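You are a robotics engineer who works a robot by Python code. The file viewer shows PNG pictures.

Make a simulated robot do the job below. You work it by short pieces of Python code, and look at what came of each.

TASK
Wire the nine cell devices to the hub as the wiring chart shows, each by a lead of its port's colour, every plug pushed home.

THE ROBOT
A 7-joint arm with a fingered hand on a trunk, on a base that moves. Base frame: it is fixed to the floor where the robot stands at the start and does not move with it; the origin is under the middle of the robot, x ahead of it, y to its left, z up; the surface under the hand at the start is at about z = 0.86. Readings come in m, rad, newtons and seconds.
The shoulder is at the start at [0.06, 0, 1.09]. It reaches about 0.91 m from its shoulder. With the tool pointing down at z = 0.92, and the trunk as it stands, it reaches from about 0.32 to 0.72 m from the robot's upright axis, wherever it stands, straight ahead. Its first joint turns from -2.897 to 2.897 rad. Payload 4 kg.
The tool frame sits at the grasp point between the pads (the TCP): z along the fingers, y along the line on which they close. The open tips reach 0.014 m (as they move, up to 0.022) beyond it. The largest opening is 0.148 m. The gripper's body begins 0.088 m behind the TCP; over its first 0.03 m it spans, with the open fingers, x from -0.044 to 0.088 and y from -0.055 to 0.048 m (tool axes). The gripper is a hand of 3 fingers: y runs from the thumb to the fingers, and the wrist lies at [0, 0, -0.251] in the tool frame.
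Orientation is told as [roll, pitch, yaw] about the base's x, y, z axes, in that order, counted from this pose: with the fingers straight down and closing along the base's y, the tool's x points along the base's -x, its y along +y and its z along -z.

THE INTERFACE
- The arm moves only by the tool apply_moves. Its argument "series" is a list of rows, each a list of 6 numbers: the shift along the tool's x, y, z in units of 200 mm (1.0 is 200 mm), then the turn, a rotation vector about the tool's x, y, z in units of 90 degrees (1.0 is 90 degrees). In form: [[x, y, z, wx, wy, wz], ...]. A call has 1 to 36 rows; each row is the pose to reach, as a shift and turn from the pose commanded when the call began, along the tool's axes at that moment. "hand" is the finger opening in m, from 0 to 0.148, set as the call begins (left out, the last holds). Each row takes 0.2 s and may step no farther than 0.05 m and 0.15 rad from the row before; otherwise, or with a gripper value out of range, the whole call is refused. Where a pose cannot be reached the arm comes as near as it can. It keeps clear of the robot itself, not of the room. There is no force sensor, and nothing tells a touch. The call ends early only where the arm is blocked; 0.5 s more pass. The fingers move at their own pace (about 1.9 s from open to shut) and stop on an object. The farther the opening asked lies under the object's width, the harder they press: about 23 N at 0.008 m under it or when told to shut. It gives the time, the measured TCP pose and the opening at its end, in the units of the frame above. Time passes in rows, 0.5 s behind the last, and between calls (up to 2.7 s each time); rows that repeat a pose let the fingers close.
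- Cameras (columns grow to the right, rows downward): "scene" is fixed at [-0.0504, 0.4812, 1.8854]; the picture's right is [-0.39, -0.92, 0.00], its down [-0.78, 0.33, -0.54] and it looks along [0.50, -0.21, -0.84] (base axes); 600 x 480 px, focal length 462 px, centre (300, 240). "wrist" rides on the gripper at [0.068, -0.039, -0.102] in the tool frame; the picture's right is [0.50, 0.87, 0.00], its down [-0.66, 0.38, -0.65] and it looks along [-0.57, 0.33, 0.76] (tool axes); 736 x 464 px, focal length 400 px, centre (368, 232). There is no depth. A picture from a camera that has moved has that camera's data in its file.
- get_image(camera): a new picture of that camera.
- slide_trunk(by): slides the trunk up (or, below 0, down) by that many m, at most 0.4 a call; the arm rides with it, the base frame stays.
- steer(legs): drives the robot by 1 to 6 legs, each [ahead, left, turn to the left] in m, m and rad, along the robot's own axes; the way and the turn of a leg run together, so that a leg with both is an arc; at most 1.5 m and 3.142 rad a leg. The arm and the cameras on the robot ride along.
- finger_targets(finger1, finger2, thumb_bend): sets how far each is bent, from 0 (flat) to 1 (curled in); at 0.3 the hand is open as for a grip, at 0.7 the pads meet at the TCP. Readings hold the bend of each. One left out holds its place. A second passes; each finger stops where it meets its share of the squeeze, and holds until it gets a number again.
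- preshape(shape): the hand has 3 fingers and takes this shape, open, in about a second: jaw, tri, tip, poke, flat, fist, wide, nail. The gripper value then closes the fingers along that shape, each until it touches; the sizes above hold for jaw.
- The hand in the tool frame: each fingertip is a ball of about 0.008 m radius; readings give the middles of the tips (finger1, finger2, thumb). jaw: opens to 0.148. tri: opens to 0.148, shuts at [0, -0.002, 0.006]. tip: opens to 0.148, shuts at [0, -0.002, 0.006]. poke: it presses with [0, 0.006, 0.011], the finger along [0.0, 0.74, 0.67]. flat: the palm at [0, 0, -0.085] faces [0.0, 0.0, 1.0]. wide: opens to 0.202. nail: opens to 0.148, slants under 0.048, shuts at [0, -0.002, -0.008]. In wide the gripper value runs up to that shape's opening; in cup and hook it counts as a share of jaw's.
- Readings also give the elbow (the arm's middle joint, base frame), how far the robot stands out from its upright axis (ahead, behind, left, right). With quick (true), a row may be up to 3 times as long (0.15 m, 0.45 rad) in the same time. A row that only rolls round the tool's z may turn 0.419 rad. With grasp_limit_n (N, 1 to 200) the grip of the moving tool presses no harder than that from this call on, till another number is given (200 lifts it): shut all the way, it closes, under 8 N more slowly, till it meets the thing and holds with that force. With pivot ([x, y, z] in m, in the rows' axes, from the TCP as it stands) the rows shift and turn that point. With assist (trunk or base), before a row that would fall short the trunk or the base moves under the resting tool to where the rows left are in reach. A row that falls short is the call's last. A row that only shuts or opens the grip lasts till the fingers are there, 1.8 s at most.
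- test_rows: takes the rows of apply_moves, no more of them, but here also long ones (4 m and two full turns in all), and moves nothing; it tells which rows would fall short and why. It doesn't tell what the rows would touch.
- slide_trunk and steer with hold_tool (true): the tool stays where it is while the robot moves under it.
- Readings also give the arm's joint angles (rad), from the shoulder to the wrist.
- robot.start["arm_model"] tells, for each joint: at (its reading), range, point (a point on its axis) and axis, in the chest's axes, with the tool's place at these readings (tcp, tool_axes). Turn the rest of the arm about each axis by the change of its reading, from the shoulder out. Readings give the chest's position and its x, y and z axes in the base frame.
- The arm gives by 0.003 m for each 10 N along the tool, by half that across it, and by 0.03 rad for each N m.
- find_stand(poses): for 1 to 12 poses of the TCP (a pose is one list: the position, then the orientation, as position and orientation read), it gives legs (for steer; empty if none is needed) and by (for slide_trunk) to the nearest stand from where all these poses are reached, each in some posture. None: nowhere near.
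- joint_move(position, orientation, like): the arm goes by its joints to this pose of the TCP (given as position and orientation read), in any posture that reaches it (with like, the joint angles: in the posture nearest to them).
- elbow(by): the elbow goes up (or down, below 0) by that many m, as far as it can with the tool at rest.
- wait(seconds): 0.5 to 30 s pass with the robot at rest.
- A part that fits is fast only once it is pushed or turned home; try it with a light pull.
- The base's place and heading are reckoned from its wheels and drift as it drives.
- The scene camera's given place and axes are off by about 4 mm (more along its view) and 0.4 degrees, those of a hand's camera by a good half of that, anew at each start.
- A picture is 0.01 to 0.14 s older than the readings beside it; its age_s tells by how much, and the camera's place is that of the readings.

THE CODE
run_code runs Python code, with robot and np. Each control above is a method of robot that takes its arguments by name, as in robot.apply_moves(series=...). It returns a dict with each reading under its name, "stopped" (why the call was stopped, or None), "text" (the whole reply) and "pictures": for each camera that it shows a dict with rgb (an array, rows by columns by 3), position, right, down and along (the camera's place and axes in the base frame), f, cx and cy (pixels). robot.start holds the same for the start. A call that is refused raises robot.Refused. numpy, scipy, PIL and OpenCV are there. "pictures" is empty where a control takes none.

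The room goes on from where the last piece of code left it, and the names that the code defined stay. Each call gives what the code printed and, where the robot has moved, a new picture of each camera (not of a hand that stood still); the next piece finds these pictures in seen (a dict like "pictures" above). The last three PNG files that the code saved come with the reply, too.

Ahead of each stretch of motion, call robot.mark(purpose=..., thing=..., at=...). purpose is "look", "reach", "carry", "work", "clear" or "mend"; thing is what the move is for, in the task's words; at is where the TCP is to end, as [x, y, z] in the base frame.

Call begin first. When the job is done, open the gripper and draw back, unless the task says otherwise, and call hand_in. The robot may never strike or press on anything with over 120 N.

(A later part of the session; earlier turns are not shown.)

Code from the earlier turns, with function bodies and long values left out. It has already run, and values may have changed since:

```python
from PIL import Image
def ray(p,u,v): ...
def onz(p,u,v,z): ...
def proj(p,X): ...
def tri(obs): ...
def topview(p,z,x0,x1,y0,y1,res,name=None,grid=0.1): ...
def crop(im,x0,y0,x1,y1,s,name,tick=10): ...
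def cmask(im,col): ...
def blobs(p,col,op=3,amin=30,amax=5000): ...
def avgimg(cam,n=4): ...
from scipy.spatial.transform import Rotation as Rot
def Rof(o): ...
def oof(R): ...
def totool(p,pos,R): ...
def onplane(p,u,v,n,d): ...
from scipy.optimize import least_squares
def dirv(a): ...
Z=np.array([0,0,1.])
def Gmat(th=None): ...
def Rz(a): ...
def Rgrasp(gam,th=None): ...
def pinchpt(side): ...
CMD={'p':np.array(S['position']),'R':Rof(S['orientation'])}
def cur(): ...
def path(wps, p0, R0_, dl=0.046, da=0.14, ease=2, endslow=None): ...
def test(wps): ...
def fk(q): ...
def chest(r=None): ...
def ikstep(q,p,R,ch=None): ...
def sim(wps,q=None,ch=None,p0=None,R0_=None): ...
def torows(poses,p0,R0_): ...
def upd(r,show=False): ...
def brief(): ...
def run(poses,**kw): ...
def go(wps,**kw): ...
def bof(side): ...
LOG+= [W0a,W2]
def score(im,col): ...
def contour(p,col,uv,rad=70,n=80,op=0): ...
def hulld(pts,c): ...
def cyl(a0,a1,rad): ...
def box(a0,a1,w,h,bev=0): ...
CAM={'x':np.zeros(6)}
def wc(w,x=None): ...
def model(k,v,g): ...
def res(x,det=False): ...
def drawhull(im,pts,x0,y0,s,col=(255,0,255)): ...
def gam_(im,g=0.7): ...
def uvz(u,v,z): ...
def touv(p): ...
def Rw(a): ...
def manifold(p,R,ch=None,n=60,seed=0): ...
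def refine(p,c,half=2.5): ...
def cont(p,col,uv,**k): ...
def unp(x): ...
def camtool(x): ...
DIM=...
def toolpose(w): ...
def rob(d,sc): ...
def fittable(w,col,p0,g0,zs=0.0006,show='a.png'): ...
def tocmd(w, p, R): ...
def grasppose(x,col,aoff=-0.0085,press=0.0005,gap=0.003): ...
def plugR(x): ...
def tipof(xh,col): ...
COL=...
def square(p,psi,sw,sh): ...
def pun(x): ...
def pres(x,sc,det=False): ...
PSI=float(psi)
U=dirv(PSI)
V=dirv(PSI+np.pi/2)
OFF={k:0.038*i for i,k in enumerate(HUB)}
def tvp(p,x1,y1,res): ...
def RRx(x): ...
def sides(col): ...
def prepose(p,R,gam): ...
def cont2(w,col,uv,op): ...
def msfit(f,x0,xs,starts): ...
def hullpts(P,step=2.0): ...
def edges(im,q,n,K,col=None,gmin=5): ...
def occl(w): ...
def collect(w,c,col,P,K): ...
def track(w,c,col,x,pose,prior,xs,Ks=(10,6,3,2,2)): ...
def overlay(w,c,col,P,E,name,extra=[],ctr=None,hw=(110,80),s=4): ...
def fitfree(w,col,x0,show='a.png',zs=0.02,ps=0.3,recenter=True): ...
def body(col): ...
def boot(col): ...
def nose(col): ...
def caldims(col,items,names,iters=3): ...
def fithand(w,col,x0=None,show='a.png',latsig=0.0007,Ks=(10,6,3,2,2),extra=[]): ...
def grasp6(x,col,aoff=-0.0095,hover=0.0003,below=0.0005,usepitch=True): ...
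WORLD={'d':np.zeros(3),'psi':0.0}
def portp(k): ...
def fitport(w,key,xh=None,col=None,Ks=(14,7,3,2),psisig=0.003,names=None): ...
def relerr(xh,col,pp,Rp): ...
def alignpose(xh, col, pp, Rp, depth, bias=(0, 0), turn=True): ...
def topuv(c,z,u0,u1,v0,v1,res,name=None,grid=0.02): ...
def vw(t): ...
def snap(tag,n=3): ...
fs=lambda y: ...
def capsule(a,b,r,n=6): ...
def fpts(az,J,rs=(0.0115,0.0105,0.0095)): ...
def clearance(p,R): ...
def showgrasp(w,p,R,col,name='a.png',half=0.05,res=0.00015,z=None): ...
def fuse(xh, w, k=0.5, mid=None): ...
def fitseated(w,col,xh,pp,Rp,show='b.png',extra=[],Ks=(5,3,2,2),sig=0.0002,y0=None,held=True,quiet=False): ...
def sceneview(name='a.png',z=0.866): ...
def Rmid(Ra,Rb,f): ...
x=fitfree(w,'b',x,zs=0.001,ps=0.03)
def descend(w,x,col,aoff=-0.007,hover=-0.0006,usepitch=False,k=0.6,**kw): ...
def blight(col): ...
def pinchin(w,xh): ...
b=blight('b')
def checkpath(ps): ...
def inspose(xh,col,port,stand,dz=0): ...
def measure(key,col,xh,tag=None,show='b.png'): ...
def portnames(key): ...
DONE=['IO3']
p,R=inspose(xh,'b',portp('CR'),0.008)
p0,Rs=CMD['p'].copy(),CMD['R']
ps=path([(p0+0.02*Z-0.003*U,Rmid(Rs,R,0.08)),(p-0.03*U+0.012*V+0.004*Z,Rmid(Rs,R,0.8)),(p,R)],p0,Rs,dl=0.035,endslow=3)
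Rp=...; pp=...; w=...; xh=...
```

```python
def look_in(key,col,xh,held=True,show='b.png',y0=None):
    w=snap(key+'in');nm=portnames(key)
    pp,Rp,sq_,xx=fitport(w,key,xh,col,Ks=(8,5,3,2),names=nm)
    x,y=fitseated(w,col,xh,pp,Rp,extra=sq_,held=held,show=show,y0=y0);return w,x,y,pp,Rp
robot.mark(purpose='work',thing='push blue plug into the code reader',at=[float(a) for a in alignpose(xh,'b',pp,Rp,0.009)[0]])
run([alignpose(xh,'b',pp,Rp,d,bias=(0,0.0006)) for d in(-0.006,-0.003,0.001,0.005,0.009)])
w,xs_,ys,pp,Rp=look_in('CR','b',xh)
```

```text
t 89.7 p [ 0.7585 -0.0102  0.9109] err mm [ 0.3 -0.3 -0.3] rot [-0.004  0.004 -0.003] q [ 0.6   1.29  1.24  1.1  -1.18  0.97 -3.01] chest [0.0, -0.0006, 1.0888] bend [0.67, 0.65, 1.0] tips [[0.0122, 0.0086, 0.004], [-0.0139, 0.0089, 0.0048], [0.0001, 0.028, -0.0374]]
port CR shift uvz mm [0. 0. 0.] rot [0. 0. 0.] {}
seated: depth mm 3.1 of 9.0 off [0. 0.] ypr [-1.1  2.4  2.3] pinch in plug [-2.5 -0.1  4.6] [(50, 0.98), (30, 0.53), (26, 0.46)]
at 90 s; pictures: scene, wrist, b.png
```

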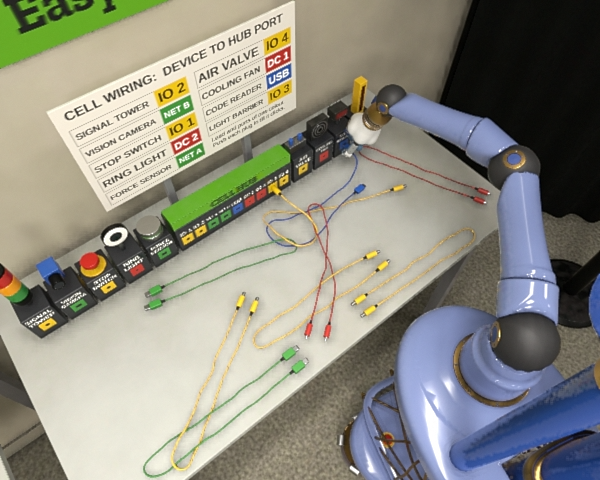

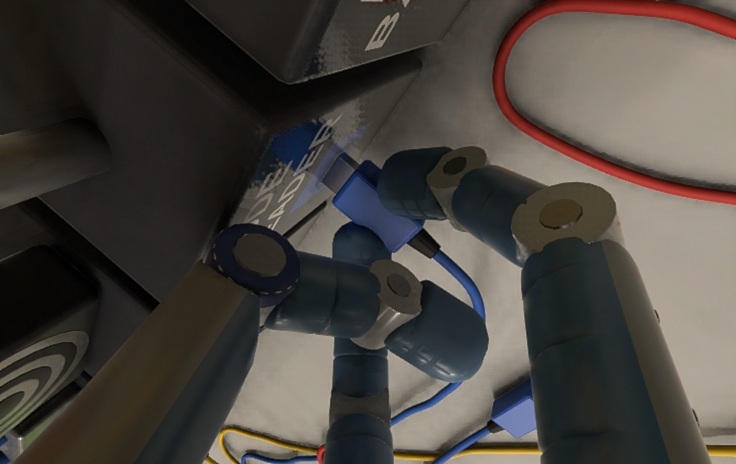

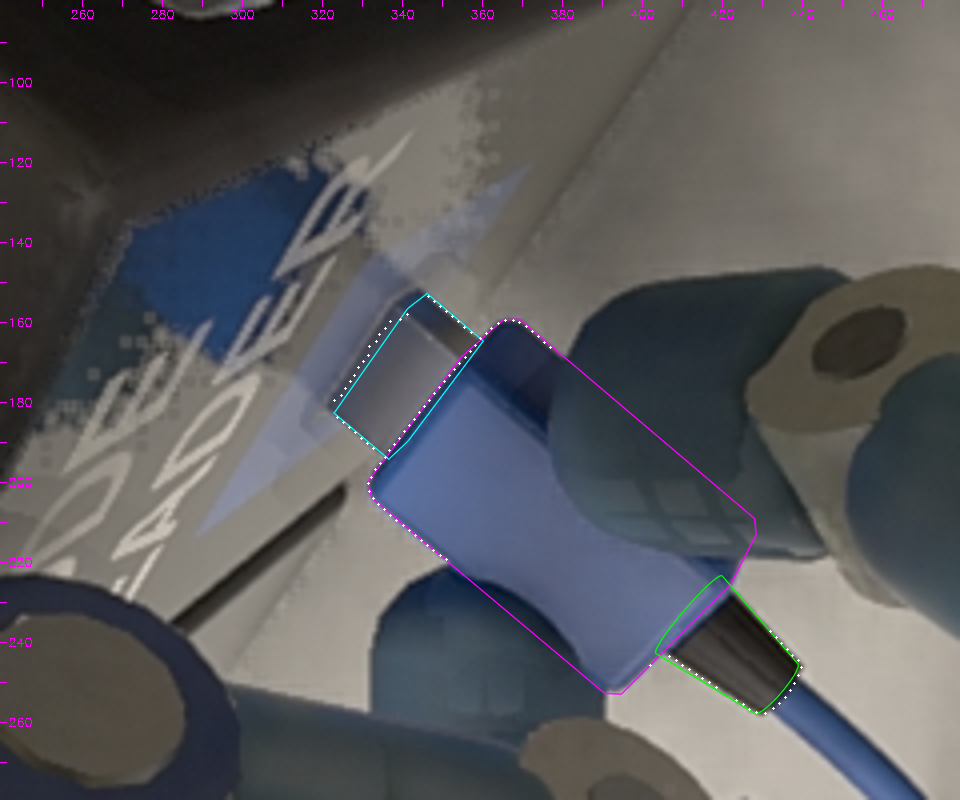

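```python
upd(robot.finger_targets(finger1=0.85,finger2=0.85));brief()
w,xs_,ys,pp,Rp=look_in('CR','b',xh)
```

```text
t 90.7 p [ 0.7559 -0.0109  0.9108] err mm [-2.3 -1.  -0.4] rot [-0.004  0.004 -0.005] q [ 0.6   1.29  1.24  1.1  -1.18  0.97 -3.01] chest [-0.0002, -0.0007, 1.089] bend [0.69, 0.67, 1.0] tips [[0.0123, 0.0061, 0.0022], [-0.0147, 0.0056, 0.0039], [0.0001, 0.028, -0.0374]]
port CR shift uvz mm [0. 0. 0.] rot [0. 0. 0.] {}
seated: depth mm 9.9 of 9.0 off [ 0. -0.] ypr [-1.   0.7 -1.6] pinch in plug [-8.   0.   7.1] [(31, 0.94), 0, (8, 0.75)]
at 91 s; pictures: scene, wrist, b.png
```

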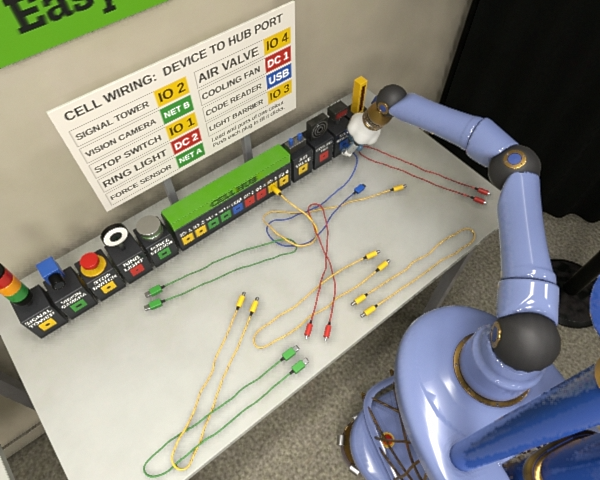

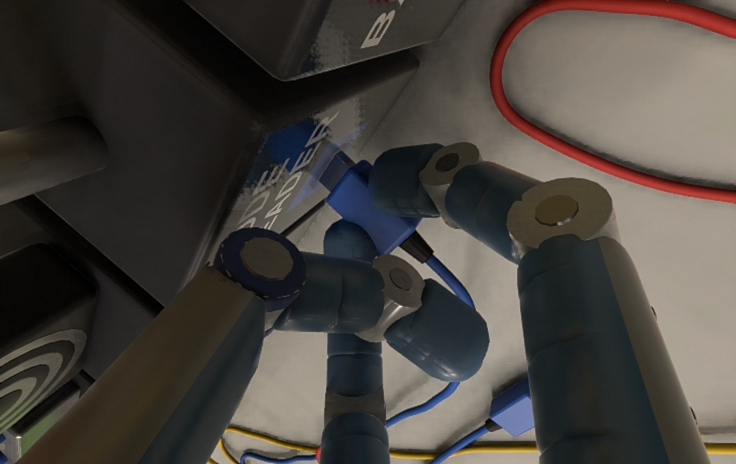

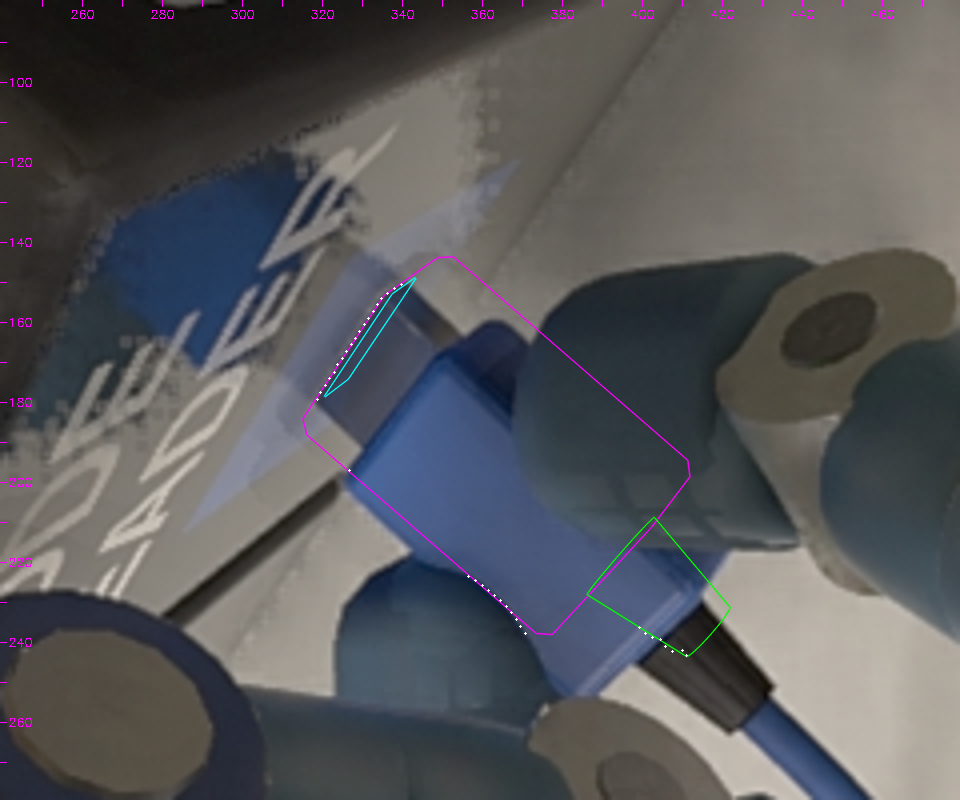

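```python
import inspect
def fitport(w,key,xh=None,col=None,Ks=(14,7,3,2),psisig=0.003,names=None,x0=None,possig=0.01):
    c=wc(w);im=w['rgb'].astype(np.float32);O=occl(w);ct=camtool(CAM['x']);psi0=PSI+WORLD['psi']
    if xh is not None: O=O+[proj(ct,m@plugR(xh).T+xh[:3]) for m in(body(col),nose(col))]
    names=names or [k for k in OFF if -0.06<OFF[k]-OFF[key]<0.2];p0=portp(key)
    def sqs(x,k): return proj(c,(box(0,1e-5,.03,.03)+[0,OFF[k]-OFF[key],0])@(Rot.from_rotvec(x[3:]).as_matrix()@Rz(psi0)).T+p0+x[:3])
    x=np.zeros(6) if x0 is None else x0.copy()
    # colour-only picture: reflections and letters are grey, so they drop out
    ch=np.stack([im[...,0]-im[...,1],im[...,2]-im[...,1],0*im[...,0]],-1)
    for K in Ks:
        E={}
        for k in names:
            q,n=hullpts(sqs(x,k),3.0);keep=np.ones(len(q),bool)
            for o in O: keep&=hulld(o,q)>3
            if keep.any():
                e=edges(im,q[keep],n[keep],K,COL[k],gmin=6)
                if len(e)<0.5*keep.sum():
                    e=edges(ch,q[keep],n[keep],K,None,gmin=2.5)
                if len(e)>8:E[k]=e
        f=lambda x:np.concatenate([rob(hulld(sqs(x,k),e)-0.1,max(0.4,K/4)) for k,e in E.items()]+[x[:3]/possig,x[3:]/[.0015,.0015,psisig]*3])
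        x=least_squares(f,x,x_scale=[.001]*3+[.01]*3,max_nfev=20).x
    st={k:(len(e),round(float(np.mean(abs(hulld(sqs(x,k),e))<0.6)),2)) for k,e in E.items()}
    tp,tR=toolpose(w);Rp=tR.T@Rot.from_rotvec(x[3:]).as_matrix()@Rz(psi0);pp=tR.T@(p0+x[:3]-tp)
    print('port',key,'shift uvz mm',(Rz(psi0).T@x[:3]*1e3).round(1),'rot',x[3:].round(4),st)
    return pp,Rp,[sqs(x,k) for k in E],x
for q,nm in((LOG[-2],'a.png'),(LOG[-1],'b.png')):
    pp,Rp,sq_,xx=fitport(q,'CR',xs_ if False else None,'b',Ks=(5,3,2),names=['CR'],possig=0.0003)
    xs_,ys=fitseated(q,'b',xh,pp,Rp,extra=sq_,y0=[(0.003,0),(0.003,-0.08),(0.002,-0.15),(0.004,-0.05)],show=nm)
```

```text
port CR shift uvz mm [1.1 0.1 0.4] rot [-0.      0.      0.0001] {'CR': (74, 0.95)}
seated: depth mm 2.0 of 9.0 off [-0. -0.] ypr [-0.9  3.2  1.3] pinch in plug [-2.5 -0.1  4.6] [(51, 0.98), (39, 0.95), (26, 0.69)]
port CR shift uvz mm [1.5 0.4 0.7] rot [-0.      0.0001  0.    ] {'CR': (74, 0.96)}
seated: depth mm 2.3 of 9.0 off [0. 0.] ypr [-1.4 -3.   3. ] pinch in plug [-2.3 -0.1  4.9] [(47, 0.96), (36, 0.72), (14, 0.5)]
at 91 s; pictures: a.png, b.png
```

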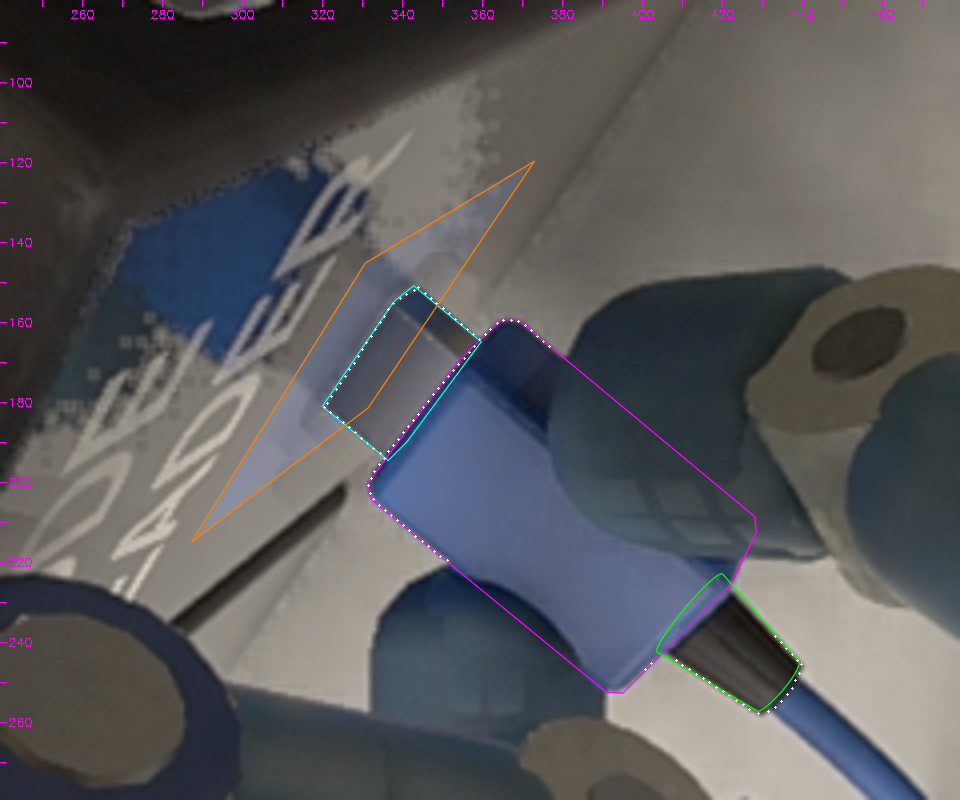

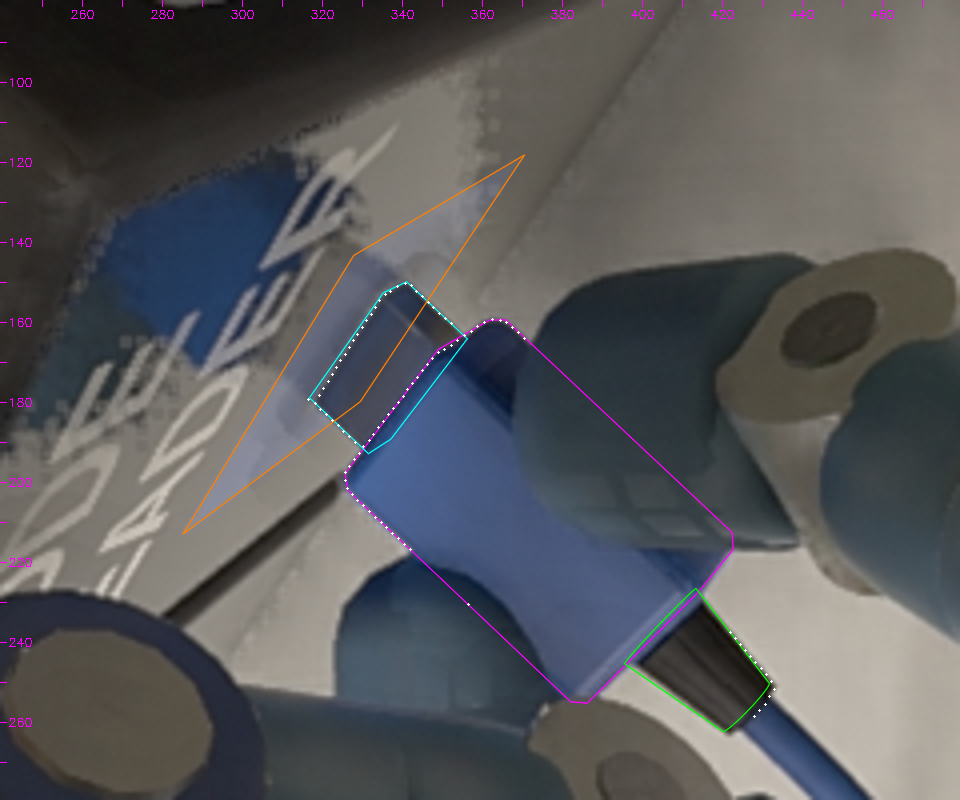

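```python
xq=xs_.copy();xq[5]=xq[5]-0.015
ps=[alignpose(xq,'b',pp,Rp,d) for d in(0.0035,0.0055)]
print([clearance(*q) for q in ps],clearance(CMD['p'],CMD['R']),ps[-1][0]-CMD['p'],Rot.from_matrix(ps[-1][1]@CMD['R'].T).as_rotvec())
def look_in(key,col,xh,held=True,show='b.png',y0=None):
    w=snap(key+'in');nm=portnames(key)
    pp,Rp,sq_,xx=fitport(w,key,None,col,Ks=(6,4,3,2),names=nm,possig=0.0005)
    x,y=fitseated(w,col,xh,pp,Rp,extra=sq_,held=held,show=show,y0=y0);return w,x,y,pp,Rp
if min(clearance(*ps[-1]).values())>0:
    run(ps);w,xs_,ys,pp,Rp=look_in('CR','b',xh,y0=[(d,p) for d in(0.002,0.004,0.006) for p in(-0.06,0.04)])
```

```text
[{'f1': 8.9, 'f2': 11.1, 'th': 1.7, 'cam': 51.2, 'palm': 50.8}, {'f1': 6.9, 'f2': 9.1, 'th': -0.3, 'cam': 50.2, 'palm': 49.9}] {'f1': 10.5, 'f2': 11.9, 'th': -0.0, 'cam': 48.8, 'palm': 49.2} [ 0.0026  0.0006 -0.0009] [-0.0221 -0.0608  0.025 ]
at 91 s; pictures: none, as the robot has not moved
```

```python
T=np.array(w['r']['fingertips']);mid=(T[0]+T[1])/2
pe,Re=alignpose(xq,'b',pp,Rp,0.0023);pin=pe+Re@mid
ps=[]
for d,a in((0.001,0.03),(0.0025,0.06),(0.0045,0.07)):
    Rn=Rot.from_rotvec(-V*a).as_matrix()@Re;ps.append((pin+U*d-Rn@mid,Rn))
print([clearance(*q) for q in ps])
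run(ps);w,xs_,ys,pp,Rp=look_in('CR','b',xh,y0=[(d,p) for d in(0.002,0.004,0.006) for p in(-0.06,0.04)])
```

```text
[{'f1': 8.9, 'f2': 11.1, 'th': 3.4, 'cam': 52.6, 'palm': 52.3}, {'f1': 7.3, 'f2': 9.5, 'th': 3.5, 'cam': 53.1, 'palm': 52.8}, {'f1': 5.2, 'f2': 7.5, 'th': 2.0, 'cam': 52.4, 'palm': 52.1}]
t 91.7 p [ 0.7611 -0.0104  0.9109] err mm [-0.6 -1.4  0.4] rot [-0.002  0.004 -0.004] q [ 0.67  1.26  1.22  1.26 -1.27  0.79 -2.93] chest [-0.0003, -0.0007, 1.0891] bend [0.69, 0.67, 1.0] tips [[0.011, 0.0064, 0.0032], [-0.0147, 0.0056, 0.0039], [0.0001, 0.028, -0.0374]]
port CR shift uvz mm [1.1 0.2 0.6] rot [-0.0001  0.      0.001 ] {'CR': (81, 0.86), 'LB': (12, 1.0)}
seated: depth mm 3.0 of 9.0 off [0. 0.] ypr [-0.6 -3.3  2.2] pinch in plug [ 1.3 -0.1  5.1] [(34, 0.97), (33, 0.64), (15, 0.93)]
at 92 s; pictures: scene, wrist, b.png
```

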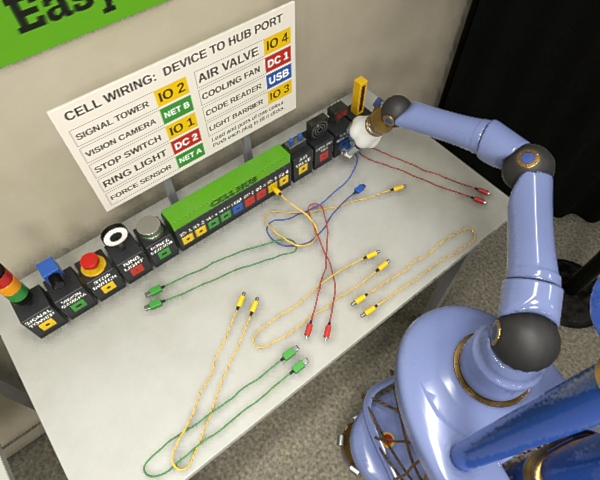

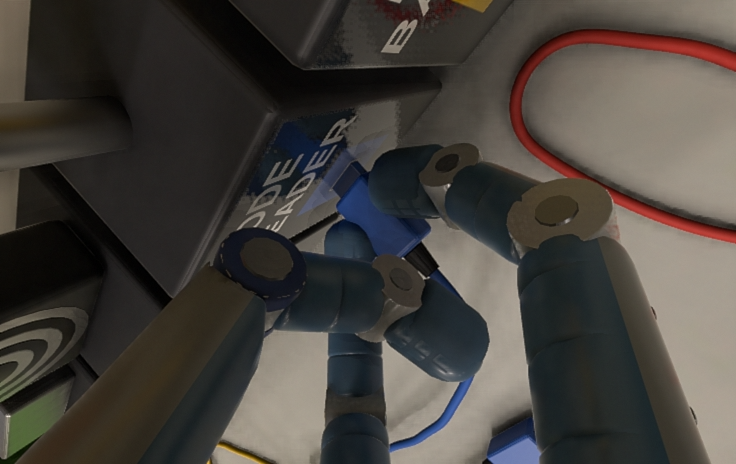

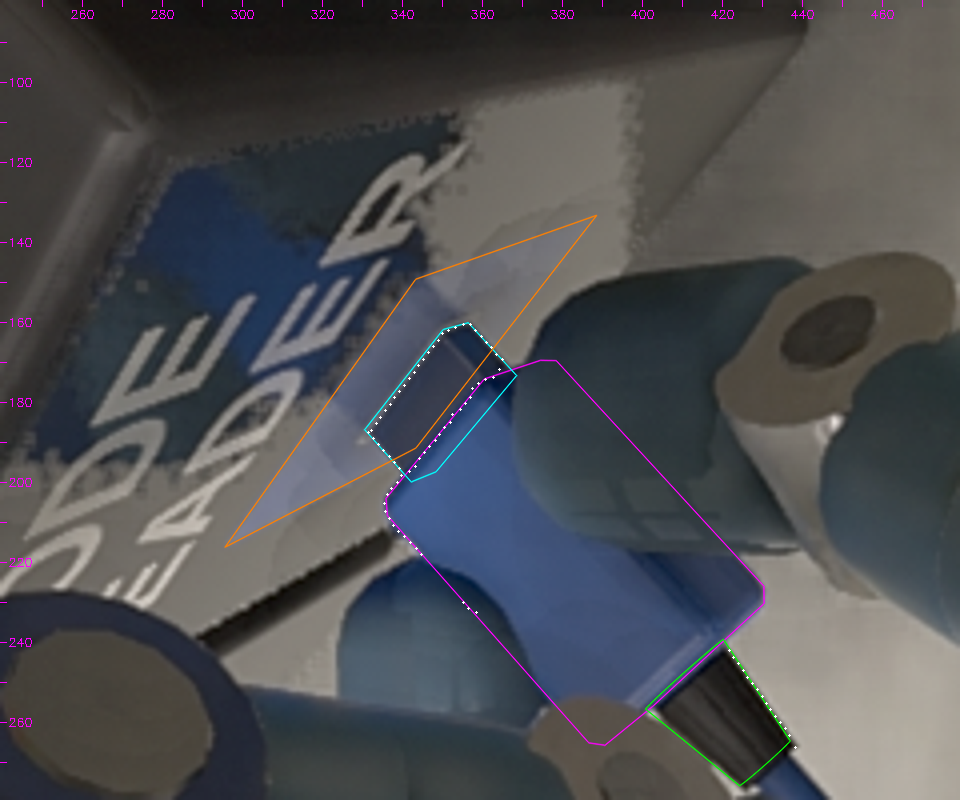

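```python
upd(robot.finger_targets(finger1=0.625,finger2=0.625));brief()
w,xs_,ys,pp,Rp=look_in('CR','b',xh,held=False,y0=[(d,p) for d in(0.002,0.004) for p in(-0.06,0.04,0.15)])
```

```text
t 93.0 p [ 0.7621 -0.0095  0.9105] err mm [ 0.4 -0.5 -0. ] rot [-0.001  0.002 -0.004] q [ 0.67  1.26  1.22  1.25 -1.27  0.78 -2.93] chest [0.0002, -0.0006, 1.089] bend [0.62, 0.62, 0.99] tips [[0.0211, 0.0118, 0.0038], [-0.02, 0.0107, 0.0058], [0.0001, 0.028, -0.0374]]
port CR shift uvz mm [0.2 0.3 0.8] rot [-0.      0.0001  0.0004] {'CR': (71, 0.99), 'LB': (16, 1.0)}
seated: depth mm 3.0 of 9.0 off [0. 0.] ypr [-2.7  1.2  0.9] pinch in plug [ 0.1 -3.4  2.1] [(88, 0.97), (34, 0.82), (14, 0.93)]
at 93 s; pictures: scene, wrist, b.png
```

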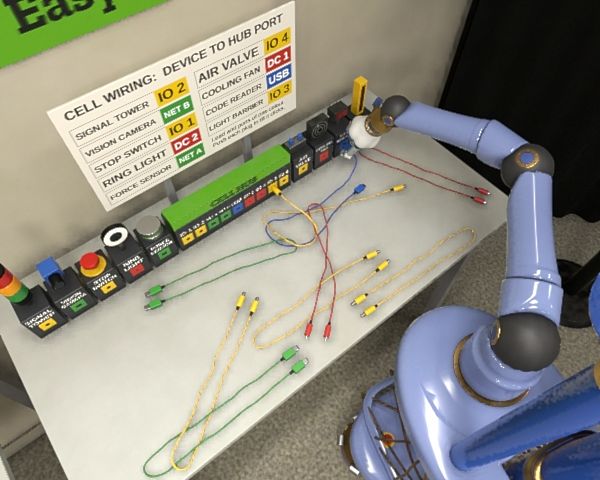

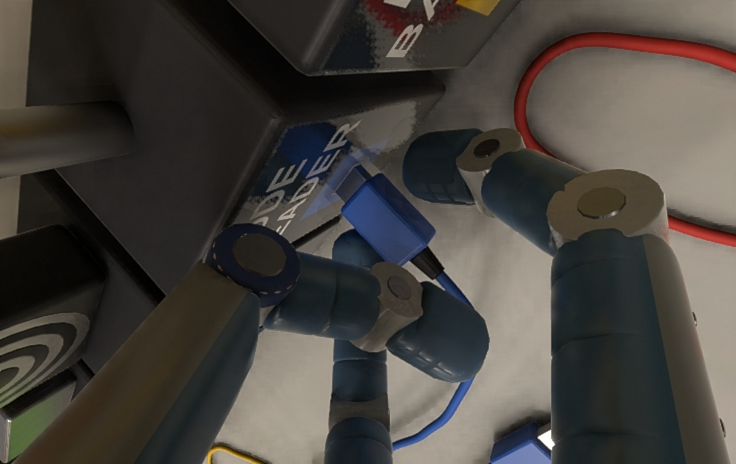

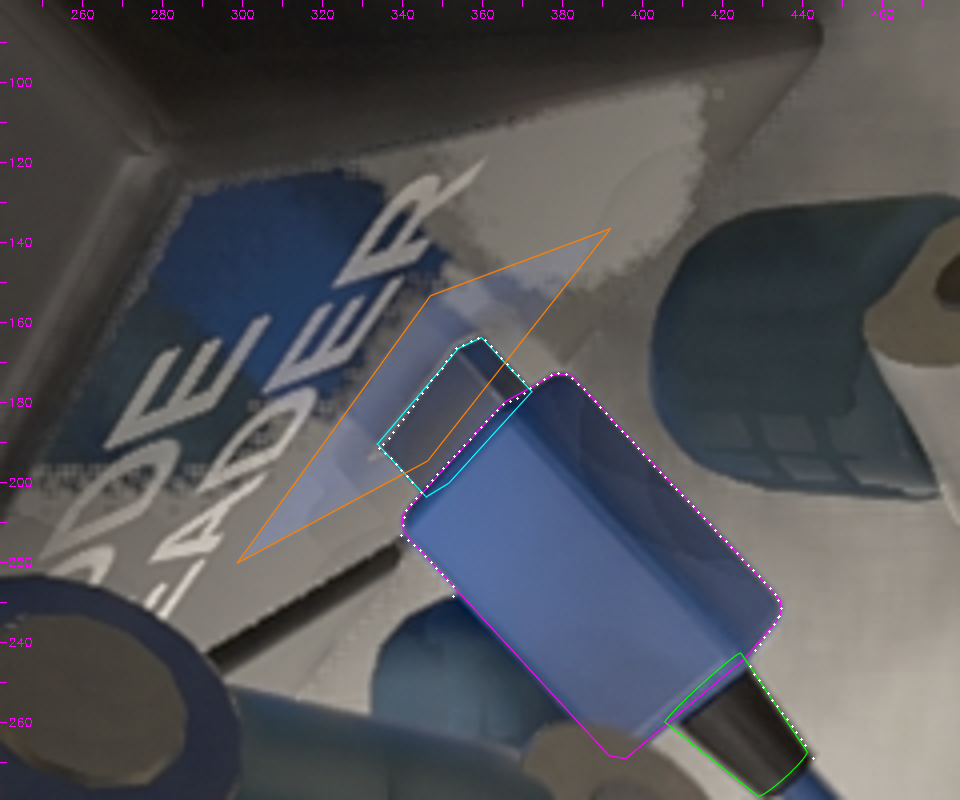

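```python
def behind(col,ys,pp,Rp,side,gap=0.0085,dz=0.0,follow=0.5):
    d=DIM[col];back=d['nl']-ys[0]+d['L']+gap
    tgt=pp+Rp@np.array([-back,-back*ys[3]*follow,-back*ys[4]*follow+dz]);Rr=Rp@Gmat().T
    return CMD['p']+CMD['R']@(tgt-Rr@pinchpt(side)),CMD['R']@Rr
p,R=behind('b',ys,pp,Rp,0.009,dz=0.0005)
robot.mark(purpose='work',thing='push blue plug home in the code reader',at=[float(a) for a in p+0.014*U])
go([(p,R)],dl=0.014,ease=1)
upd(robot.finger_targets(finger1=0.69,finger2=0.69));brief()
w,xs_,ys,pp,Rp=look_in('CR','b',xh,held=False,y0=[(d,p) for d in(0.003,) for p in(-0.06,0.04)])
```

```text
t 94.5 p [ 0.7347 -0.0136  0.9064] err mm [ 0.   0.3 -0.2] rot [-0.004 -0.002 -0.003] q [ 0.7   1.19  1.17  1.38 -1.29  0.78 -2.77] chest [0.0002, -0.0005, 1.089] bend [0.62, 0.62, 1.0] tips [[0.0208, 0.0119, 0.0052], [-0.0204, 0.0107, 0.0051], [0.0001, 0.028, -0.0374]]
t 95.9 p [ 0.735  -0.0151  0.9062] err mm [ 0.3 -1.2 -0.4] rot [-0.004 -0.001 -0.003] q [ 0.7   1.19  1.17  1.38 -1.29  0.78 -2.78] chest [0.0, -0.0007, 1.089] bend [0.69, 0.68, 1.0] tips [[0.0087, 0.0048, 0.0069], [-0.01, 0.0041, 0.0068], [0.0005, 0.0282, -0.0406]]
port CR shift uvz mm [ 1.1 -0.3  0.9] rot [-0.      0.      0.0002] {'CR': (62, 1.0)}
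seated: depth mm 2.7 of 9.0 off [0. 0.] ypr [-5.3  2.   1.1] pinch in plug [-20.7  -2.2   0.6] [(110, 0.85), (34, 0.65), (14, 0.64)]
at 96 s; pictures: scene, wrist, b.png
```

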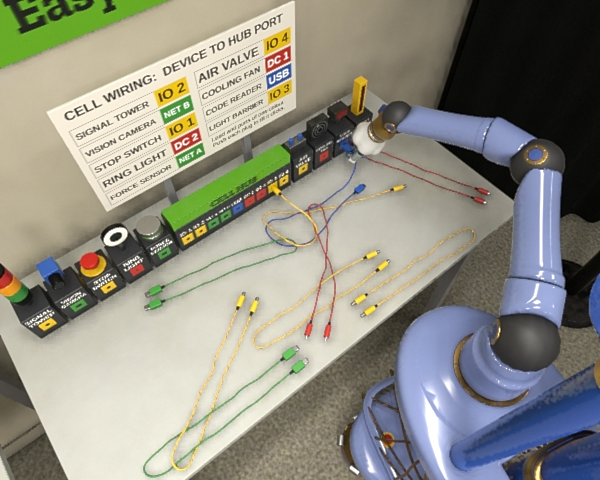

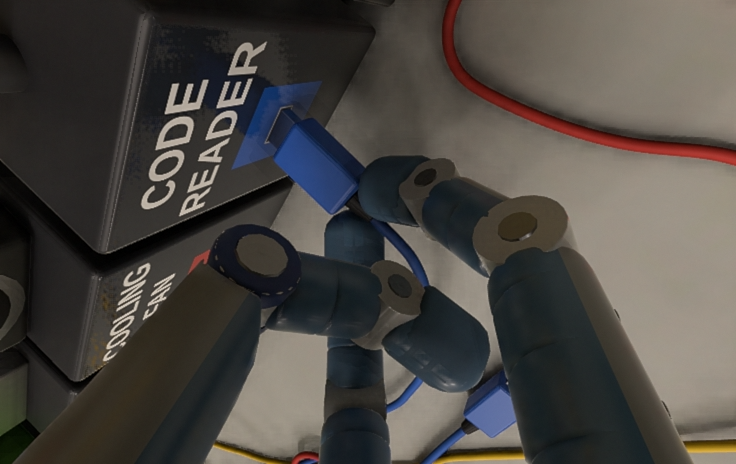

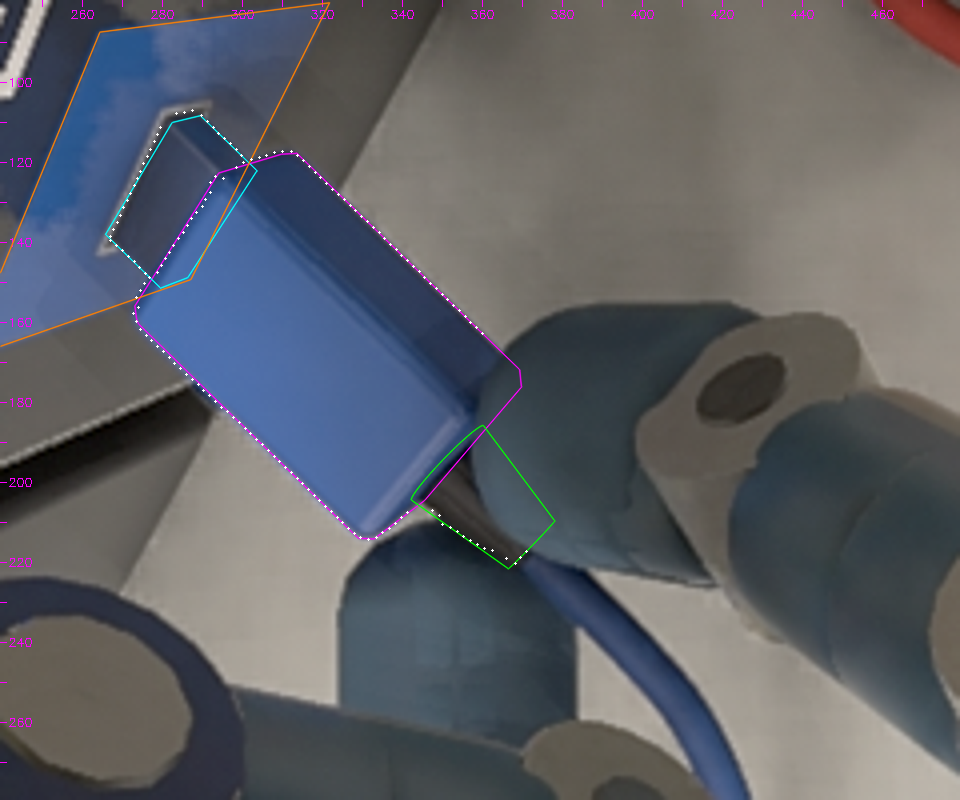

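```python
brief()
print(ys, pp, Rp)
w,xs_,ys,pp,Rp=look_in('CR','b',xs_,held=False,y0=[(0.0027,0.03)])
Image.fromarray(gam_(w['rgb'])).save('a.png')
```

```text
t 95.9 p [ 0.735  -0.0151  0.9062] err mm [ 0.3 -1.2 -0.4] rot [-0.004 -0.001 -0.003] q [ 0.7   1.19  1.17  1.38 -1.29  0.78 -2.78] chest [0.0, -0.0007, 1.089] bend [0.69, 0.68, 1.0] tips [[0.0087, 0.0048, 0.0069], [-0.01, 0.0041, 0.0068], [0.0005, 0.0282, -0.0406]]
[ 0.0027  0.      0.     -0.0929  0.0343  0.0188] [ 0.0009 -0.0312  0.0265] [[-0.0018 -1.      0.0044]
 [-0.8662 -0.0006 -0.4997]
 [ 0.4997 -0.0048 -0.8662]]
port CR shift uvz mm [ 1.  -0.3  0.9] rot [-0.      0.      0.0002] {'CR': (64, 1.0)}
seated: depth mm 2.7 of 9.0 off [0. 0.] ypr [-5.4  2.   1.1] pinch in plug [-20.7  -2.3   0.7] [(110, 0.87), (34, 0.65), (15, 0.6)]
at 96 s; pictures: b.png, a.png
```

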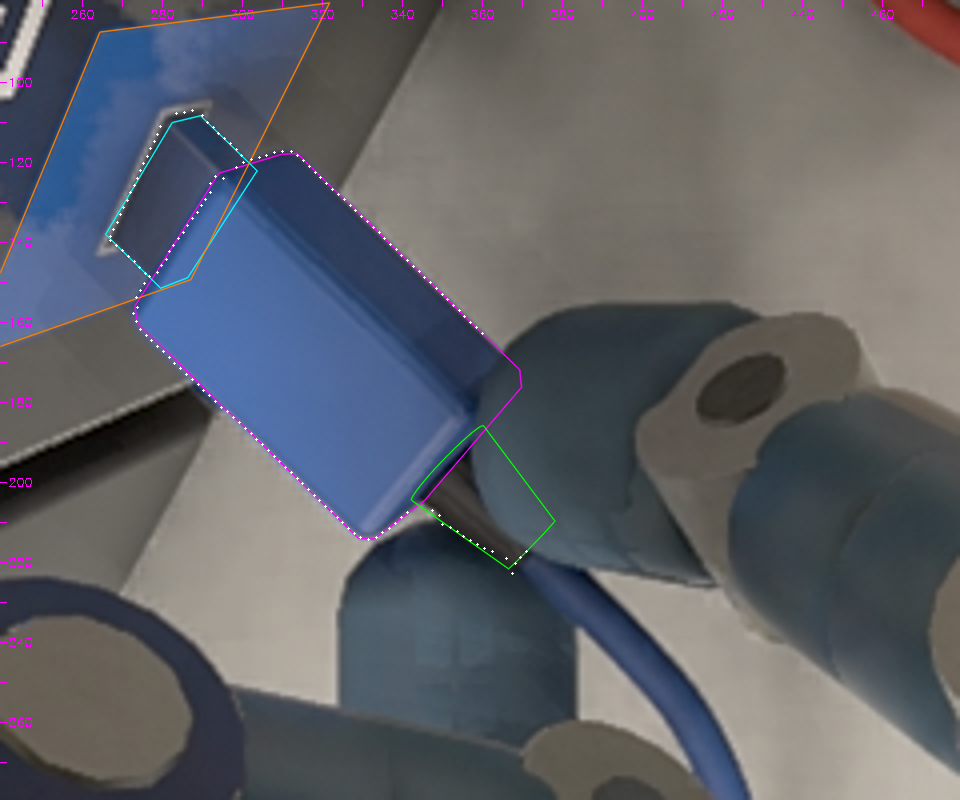

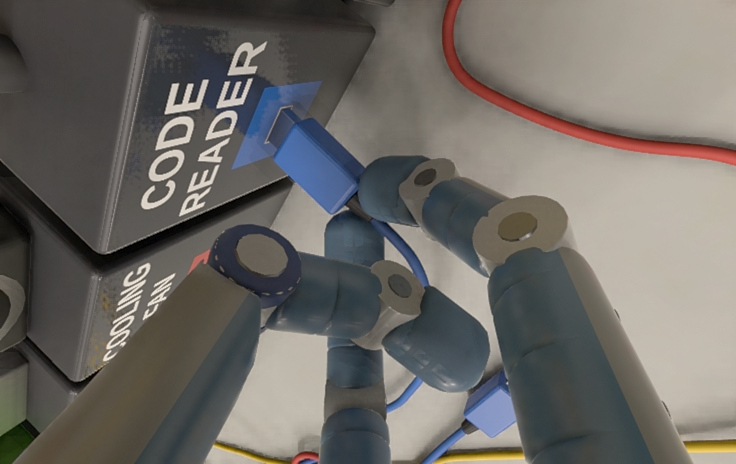

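```python
T=np.array(w['r']['fingertips']);mid=(T[0]+T[1])/2
m_=Rp.T@(mid-pp);print('pinch in socket frame',m_*1e3)
Rs=CMD['R']@Rp
p0_=CMD['p'].copy()
tgt=p0_+Rs@np.array([0.014,-m_[1]*0.8,-m_[2]*0.5])
robot.mark(purpose='work',thing='blue plug into the code reader',at=list(map(float,tgt)))
run([(p0_+(tgt-p0_)*f,CMD['R']) for f in(0.15,0.35,0.55,0.72,0.87,1.0)])
w,xs_,ys,pp,Rp=look_in('CR','b',xs_,held=False,y0=[(0.004,0.03),(0.0065,0.03),(0.009,0.0)])
T=np.array(w['r']['fingertips']);mid=(T[0]+T[1])/2;print(Rp.T@(mid-pp)*1e3)
```

```text
pinch in socket frame [-40.7347   1.5739  -0.8167]
t 97.8 p [ 0.746  -0.0123  0.9079] err mm [-2.5 -0.9  0.9] rot [-0.004  0.002 -0.001] q [ 0.66  1.21  1.17  1.3  -1.27  0.81 -2.82] chest [-0.0004, -0.0007, 1.0891] bend [0.69, 0.63, 1.0] tips [[0.0113, 0.0002, 0.0064], [-0.0142, 0.0119, 0.0086], [-0.0005, 0.0286, -0.039]]
port CR shift uvz mm [0.1 0.2 0.8] rot [-0.     -0.      0.0003] {'CR': (84, 0.87)}
seated: depth mm 5.0 of 9.0 off [0. 0.] ypr [-6.7 11.1  0.5] pinch in plug [-12.8  -2.1   4.4] [(88, 0.92), (28, 0.5), (22, 0.73)]
[-30.69     1.4451  -1.5422]
at 98 s; pictures: scene, wrist, b.png
```

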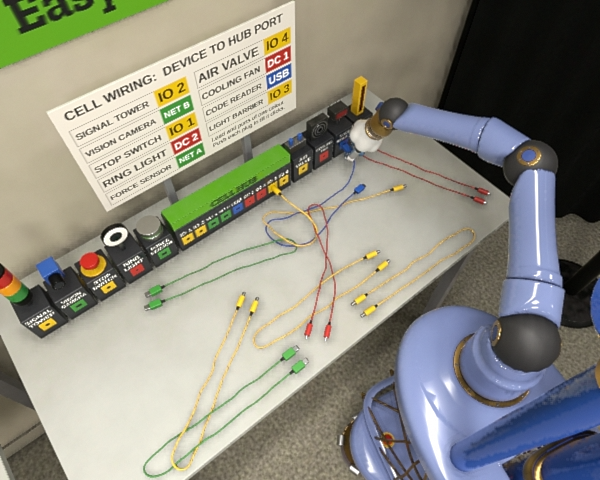

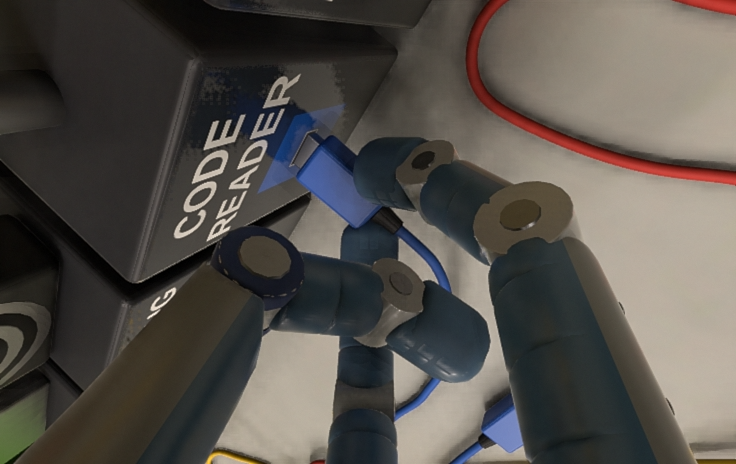

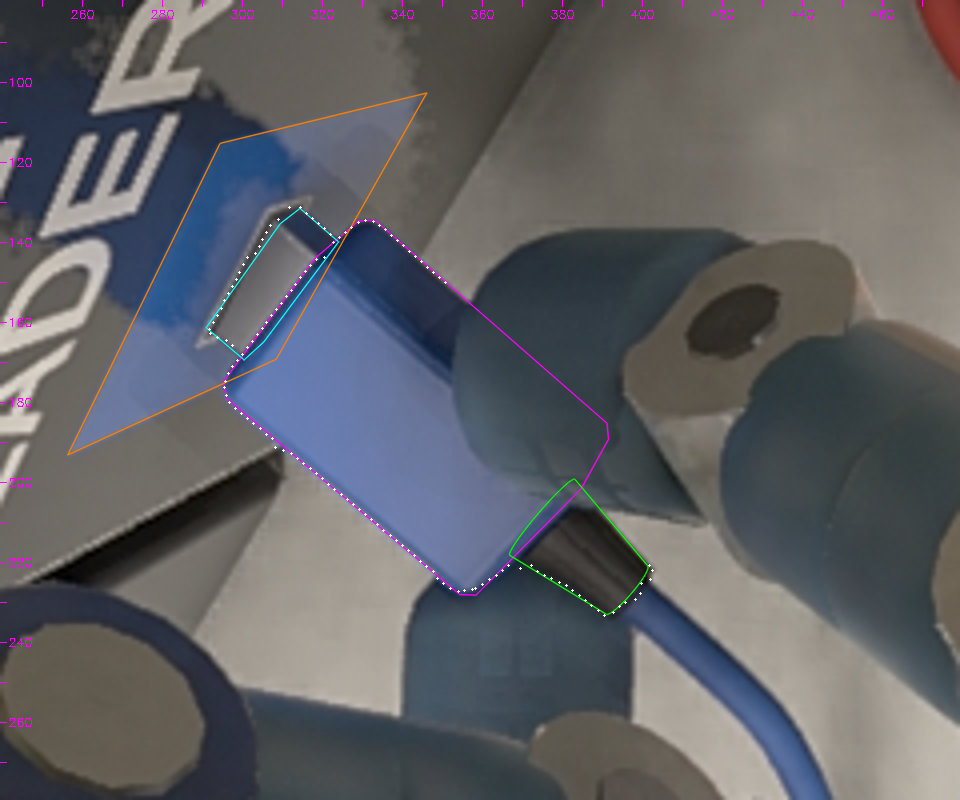

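```python
tg2=p0_+Rs@np.array([0.0012,0.001,0.0])
robot.mark(purpose='mend',thing='blue plug in the code reader',at=list(map(float,tg2)))
upd(robot.finger_targets(finger1=0.63));brief()
pa=CMD['p'].copy()
run([(pa+(tg2-pa)*f,CMD['R']) for f in(0.35,0.7,1.0)])
w,xs_,ys,pp,Rp=look_in('CR','b',xs_,held=False,y0=[(0.003,0.03),(0.005,0.1),(0.007,0.05)])
def tipsin(w,pp,Rp): 
    T=np.array(w['r']['fingertips']);return ((T[:2]-pp)@Rp*1e3).round(1)
print(tipsin(w,pp,Rp))
```

```text
t 98.9 p [ 0.7493 -0.0101  0.9072] err mm [0.8 1.3 0.2] rot [-0.002  0.002 -0.   ] q [ 0.65  1.22  1.17  1.3  -1.27  0.81 -2.82] chest [0.0, -0.0005, 1.089] bend [0.63, 0.62, 1.0] tips [[0.0214, 0.0057, 0.0073], [-0.0161, 0.0142, 0.0103], [0.0009, 0.0276, -0.0384]]
t 100.0 p [ 0.7358 -0.0127  0.9073] err mm [ 0.2 -0.1  0.7] rot [-0.004  0.001 -0.001] q [ 0.7   1.21  1.18  1.37 -1.31  0.79 -2.77] chest [0.0007, -0.0003, 1.0903] bend [0.63, 0.63, 1.0] tips [[0.0189, 0.0103, 0.0065], [-0.0154, 0.0121, 0.0088], [0.0004, 0.0287, -0.0392]]
port CR shift uvz mm [0.7 0.4 1.4] rot [-0.     -0.      0.0006] {'CR': (61, 0.98)}
seated: depth mm 4.7 of 9.0 off [0. 0.] ypr [-7.5  3.8  1.7] pinch in plug [-27.4  -6.2  -2.3] [(121, 0.91), (23, 0.7), (35, 0.74)]
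[[-45.3 -17.3  -3.9]
 [-45.7  16.9  -7. ]]
at 100 s; pictures: scene, wrist, b.png
```

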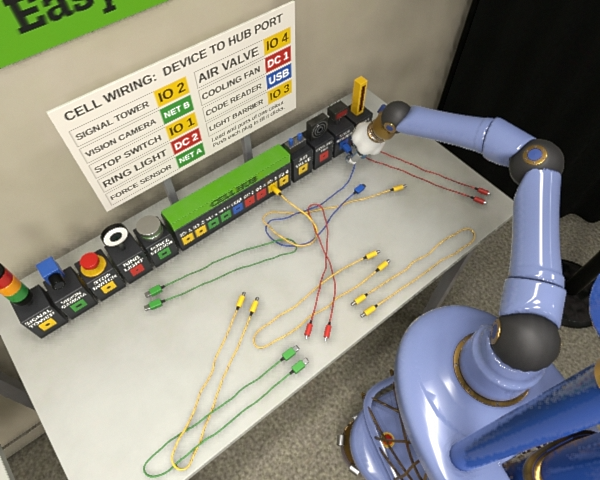

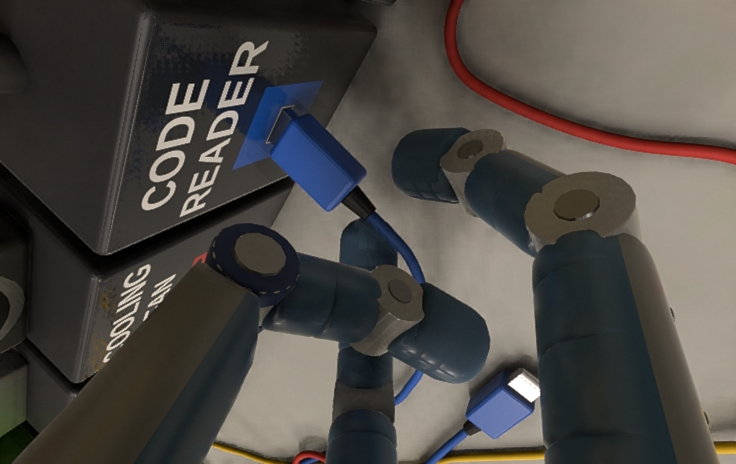

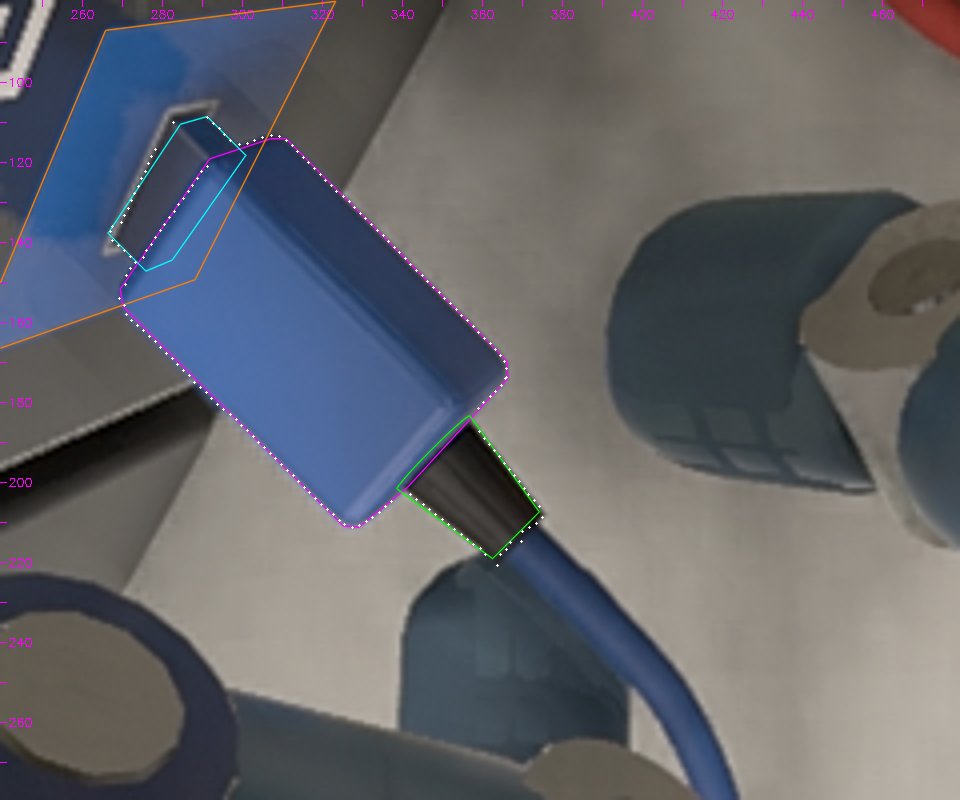

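```python
print('pinch would be at',(Rp.T@(pinchpt(0.0093)-pp)*1e3).round(1))
Rs=CMD['R']@Rp
d=np.array([-0.0402,0.0015,-0.0008])-Rp.T@(pinchpt(0.0093)-pp);print(d*1e3)
if np.linalg.norm(d)>0.001: run([(CMD['p']+Rs@d,CMD['R'])])
upd(robot.finger_targets(finger1=0.697,finger2=0.697));brief()
w,xs_,ys,pp,Rp=look_in('CR','b',xs_,held=False,y0=[(0.0047,0.03)])
print(tipsin(w,pp,Rp))
```

```text
pinch would be at [-41.3   1.6  -1.1]
[ 1.0858 -0.0637  0.3022]
t 100.3 p [ 0.736  -0.0125  0.907 ] err mm [-0.6 -0.1  0.1] rot [-0.003  0.    -0.003] q [ 0.7   1.21  1.18  1.37 -1.31  0.8  -2.77] chest [0.0006, -0.0003, 1.0903] bend [0.63, 0.63, 1.0] tips [[0.018, 0.0101, 0.0063], [-0.0154, 0.0121, 0.0088], [-0.0001, 0.0277, -0.0379]]
t 101.5 p [ 0.7356 -0.0126  0.9071] err mm [-1.  -0.2  0.2] rot [-0.003  0.002 -0.002] q [ 0.7   1.21  1.18  1.37 -1.31  0.79 -2.77] chest [0.0004, -0.0003, 1.0903] bend [0.68, 0.7, 1.0] tips [[0.0103, 0.0047, 0.0058], [-0.0077, 0.0025, 0.0058], [-0.0003, 0.0281, -0.0404]]
port CR shift uvz mm [0.6 0.5 1.3] rot [-0.      0.      0.0004] {'CR': (58, 0.98)}
seated: depth mm 5.1 of 9.0 off [0. 0.] ypr [ 0.1 -5.4  1. ] pinch in plug [-22.2   0.2  -3.9] [(108, 0.83), (26, 0.96), (15, 0.8)]
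[[-40.9  -8.8  -0.6]
 [-39.    9.2   0.4]]
at 102 s; pictures: scene, wrist, b.png
```

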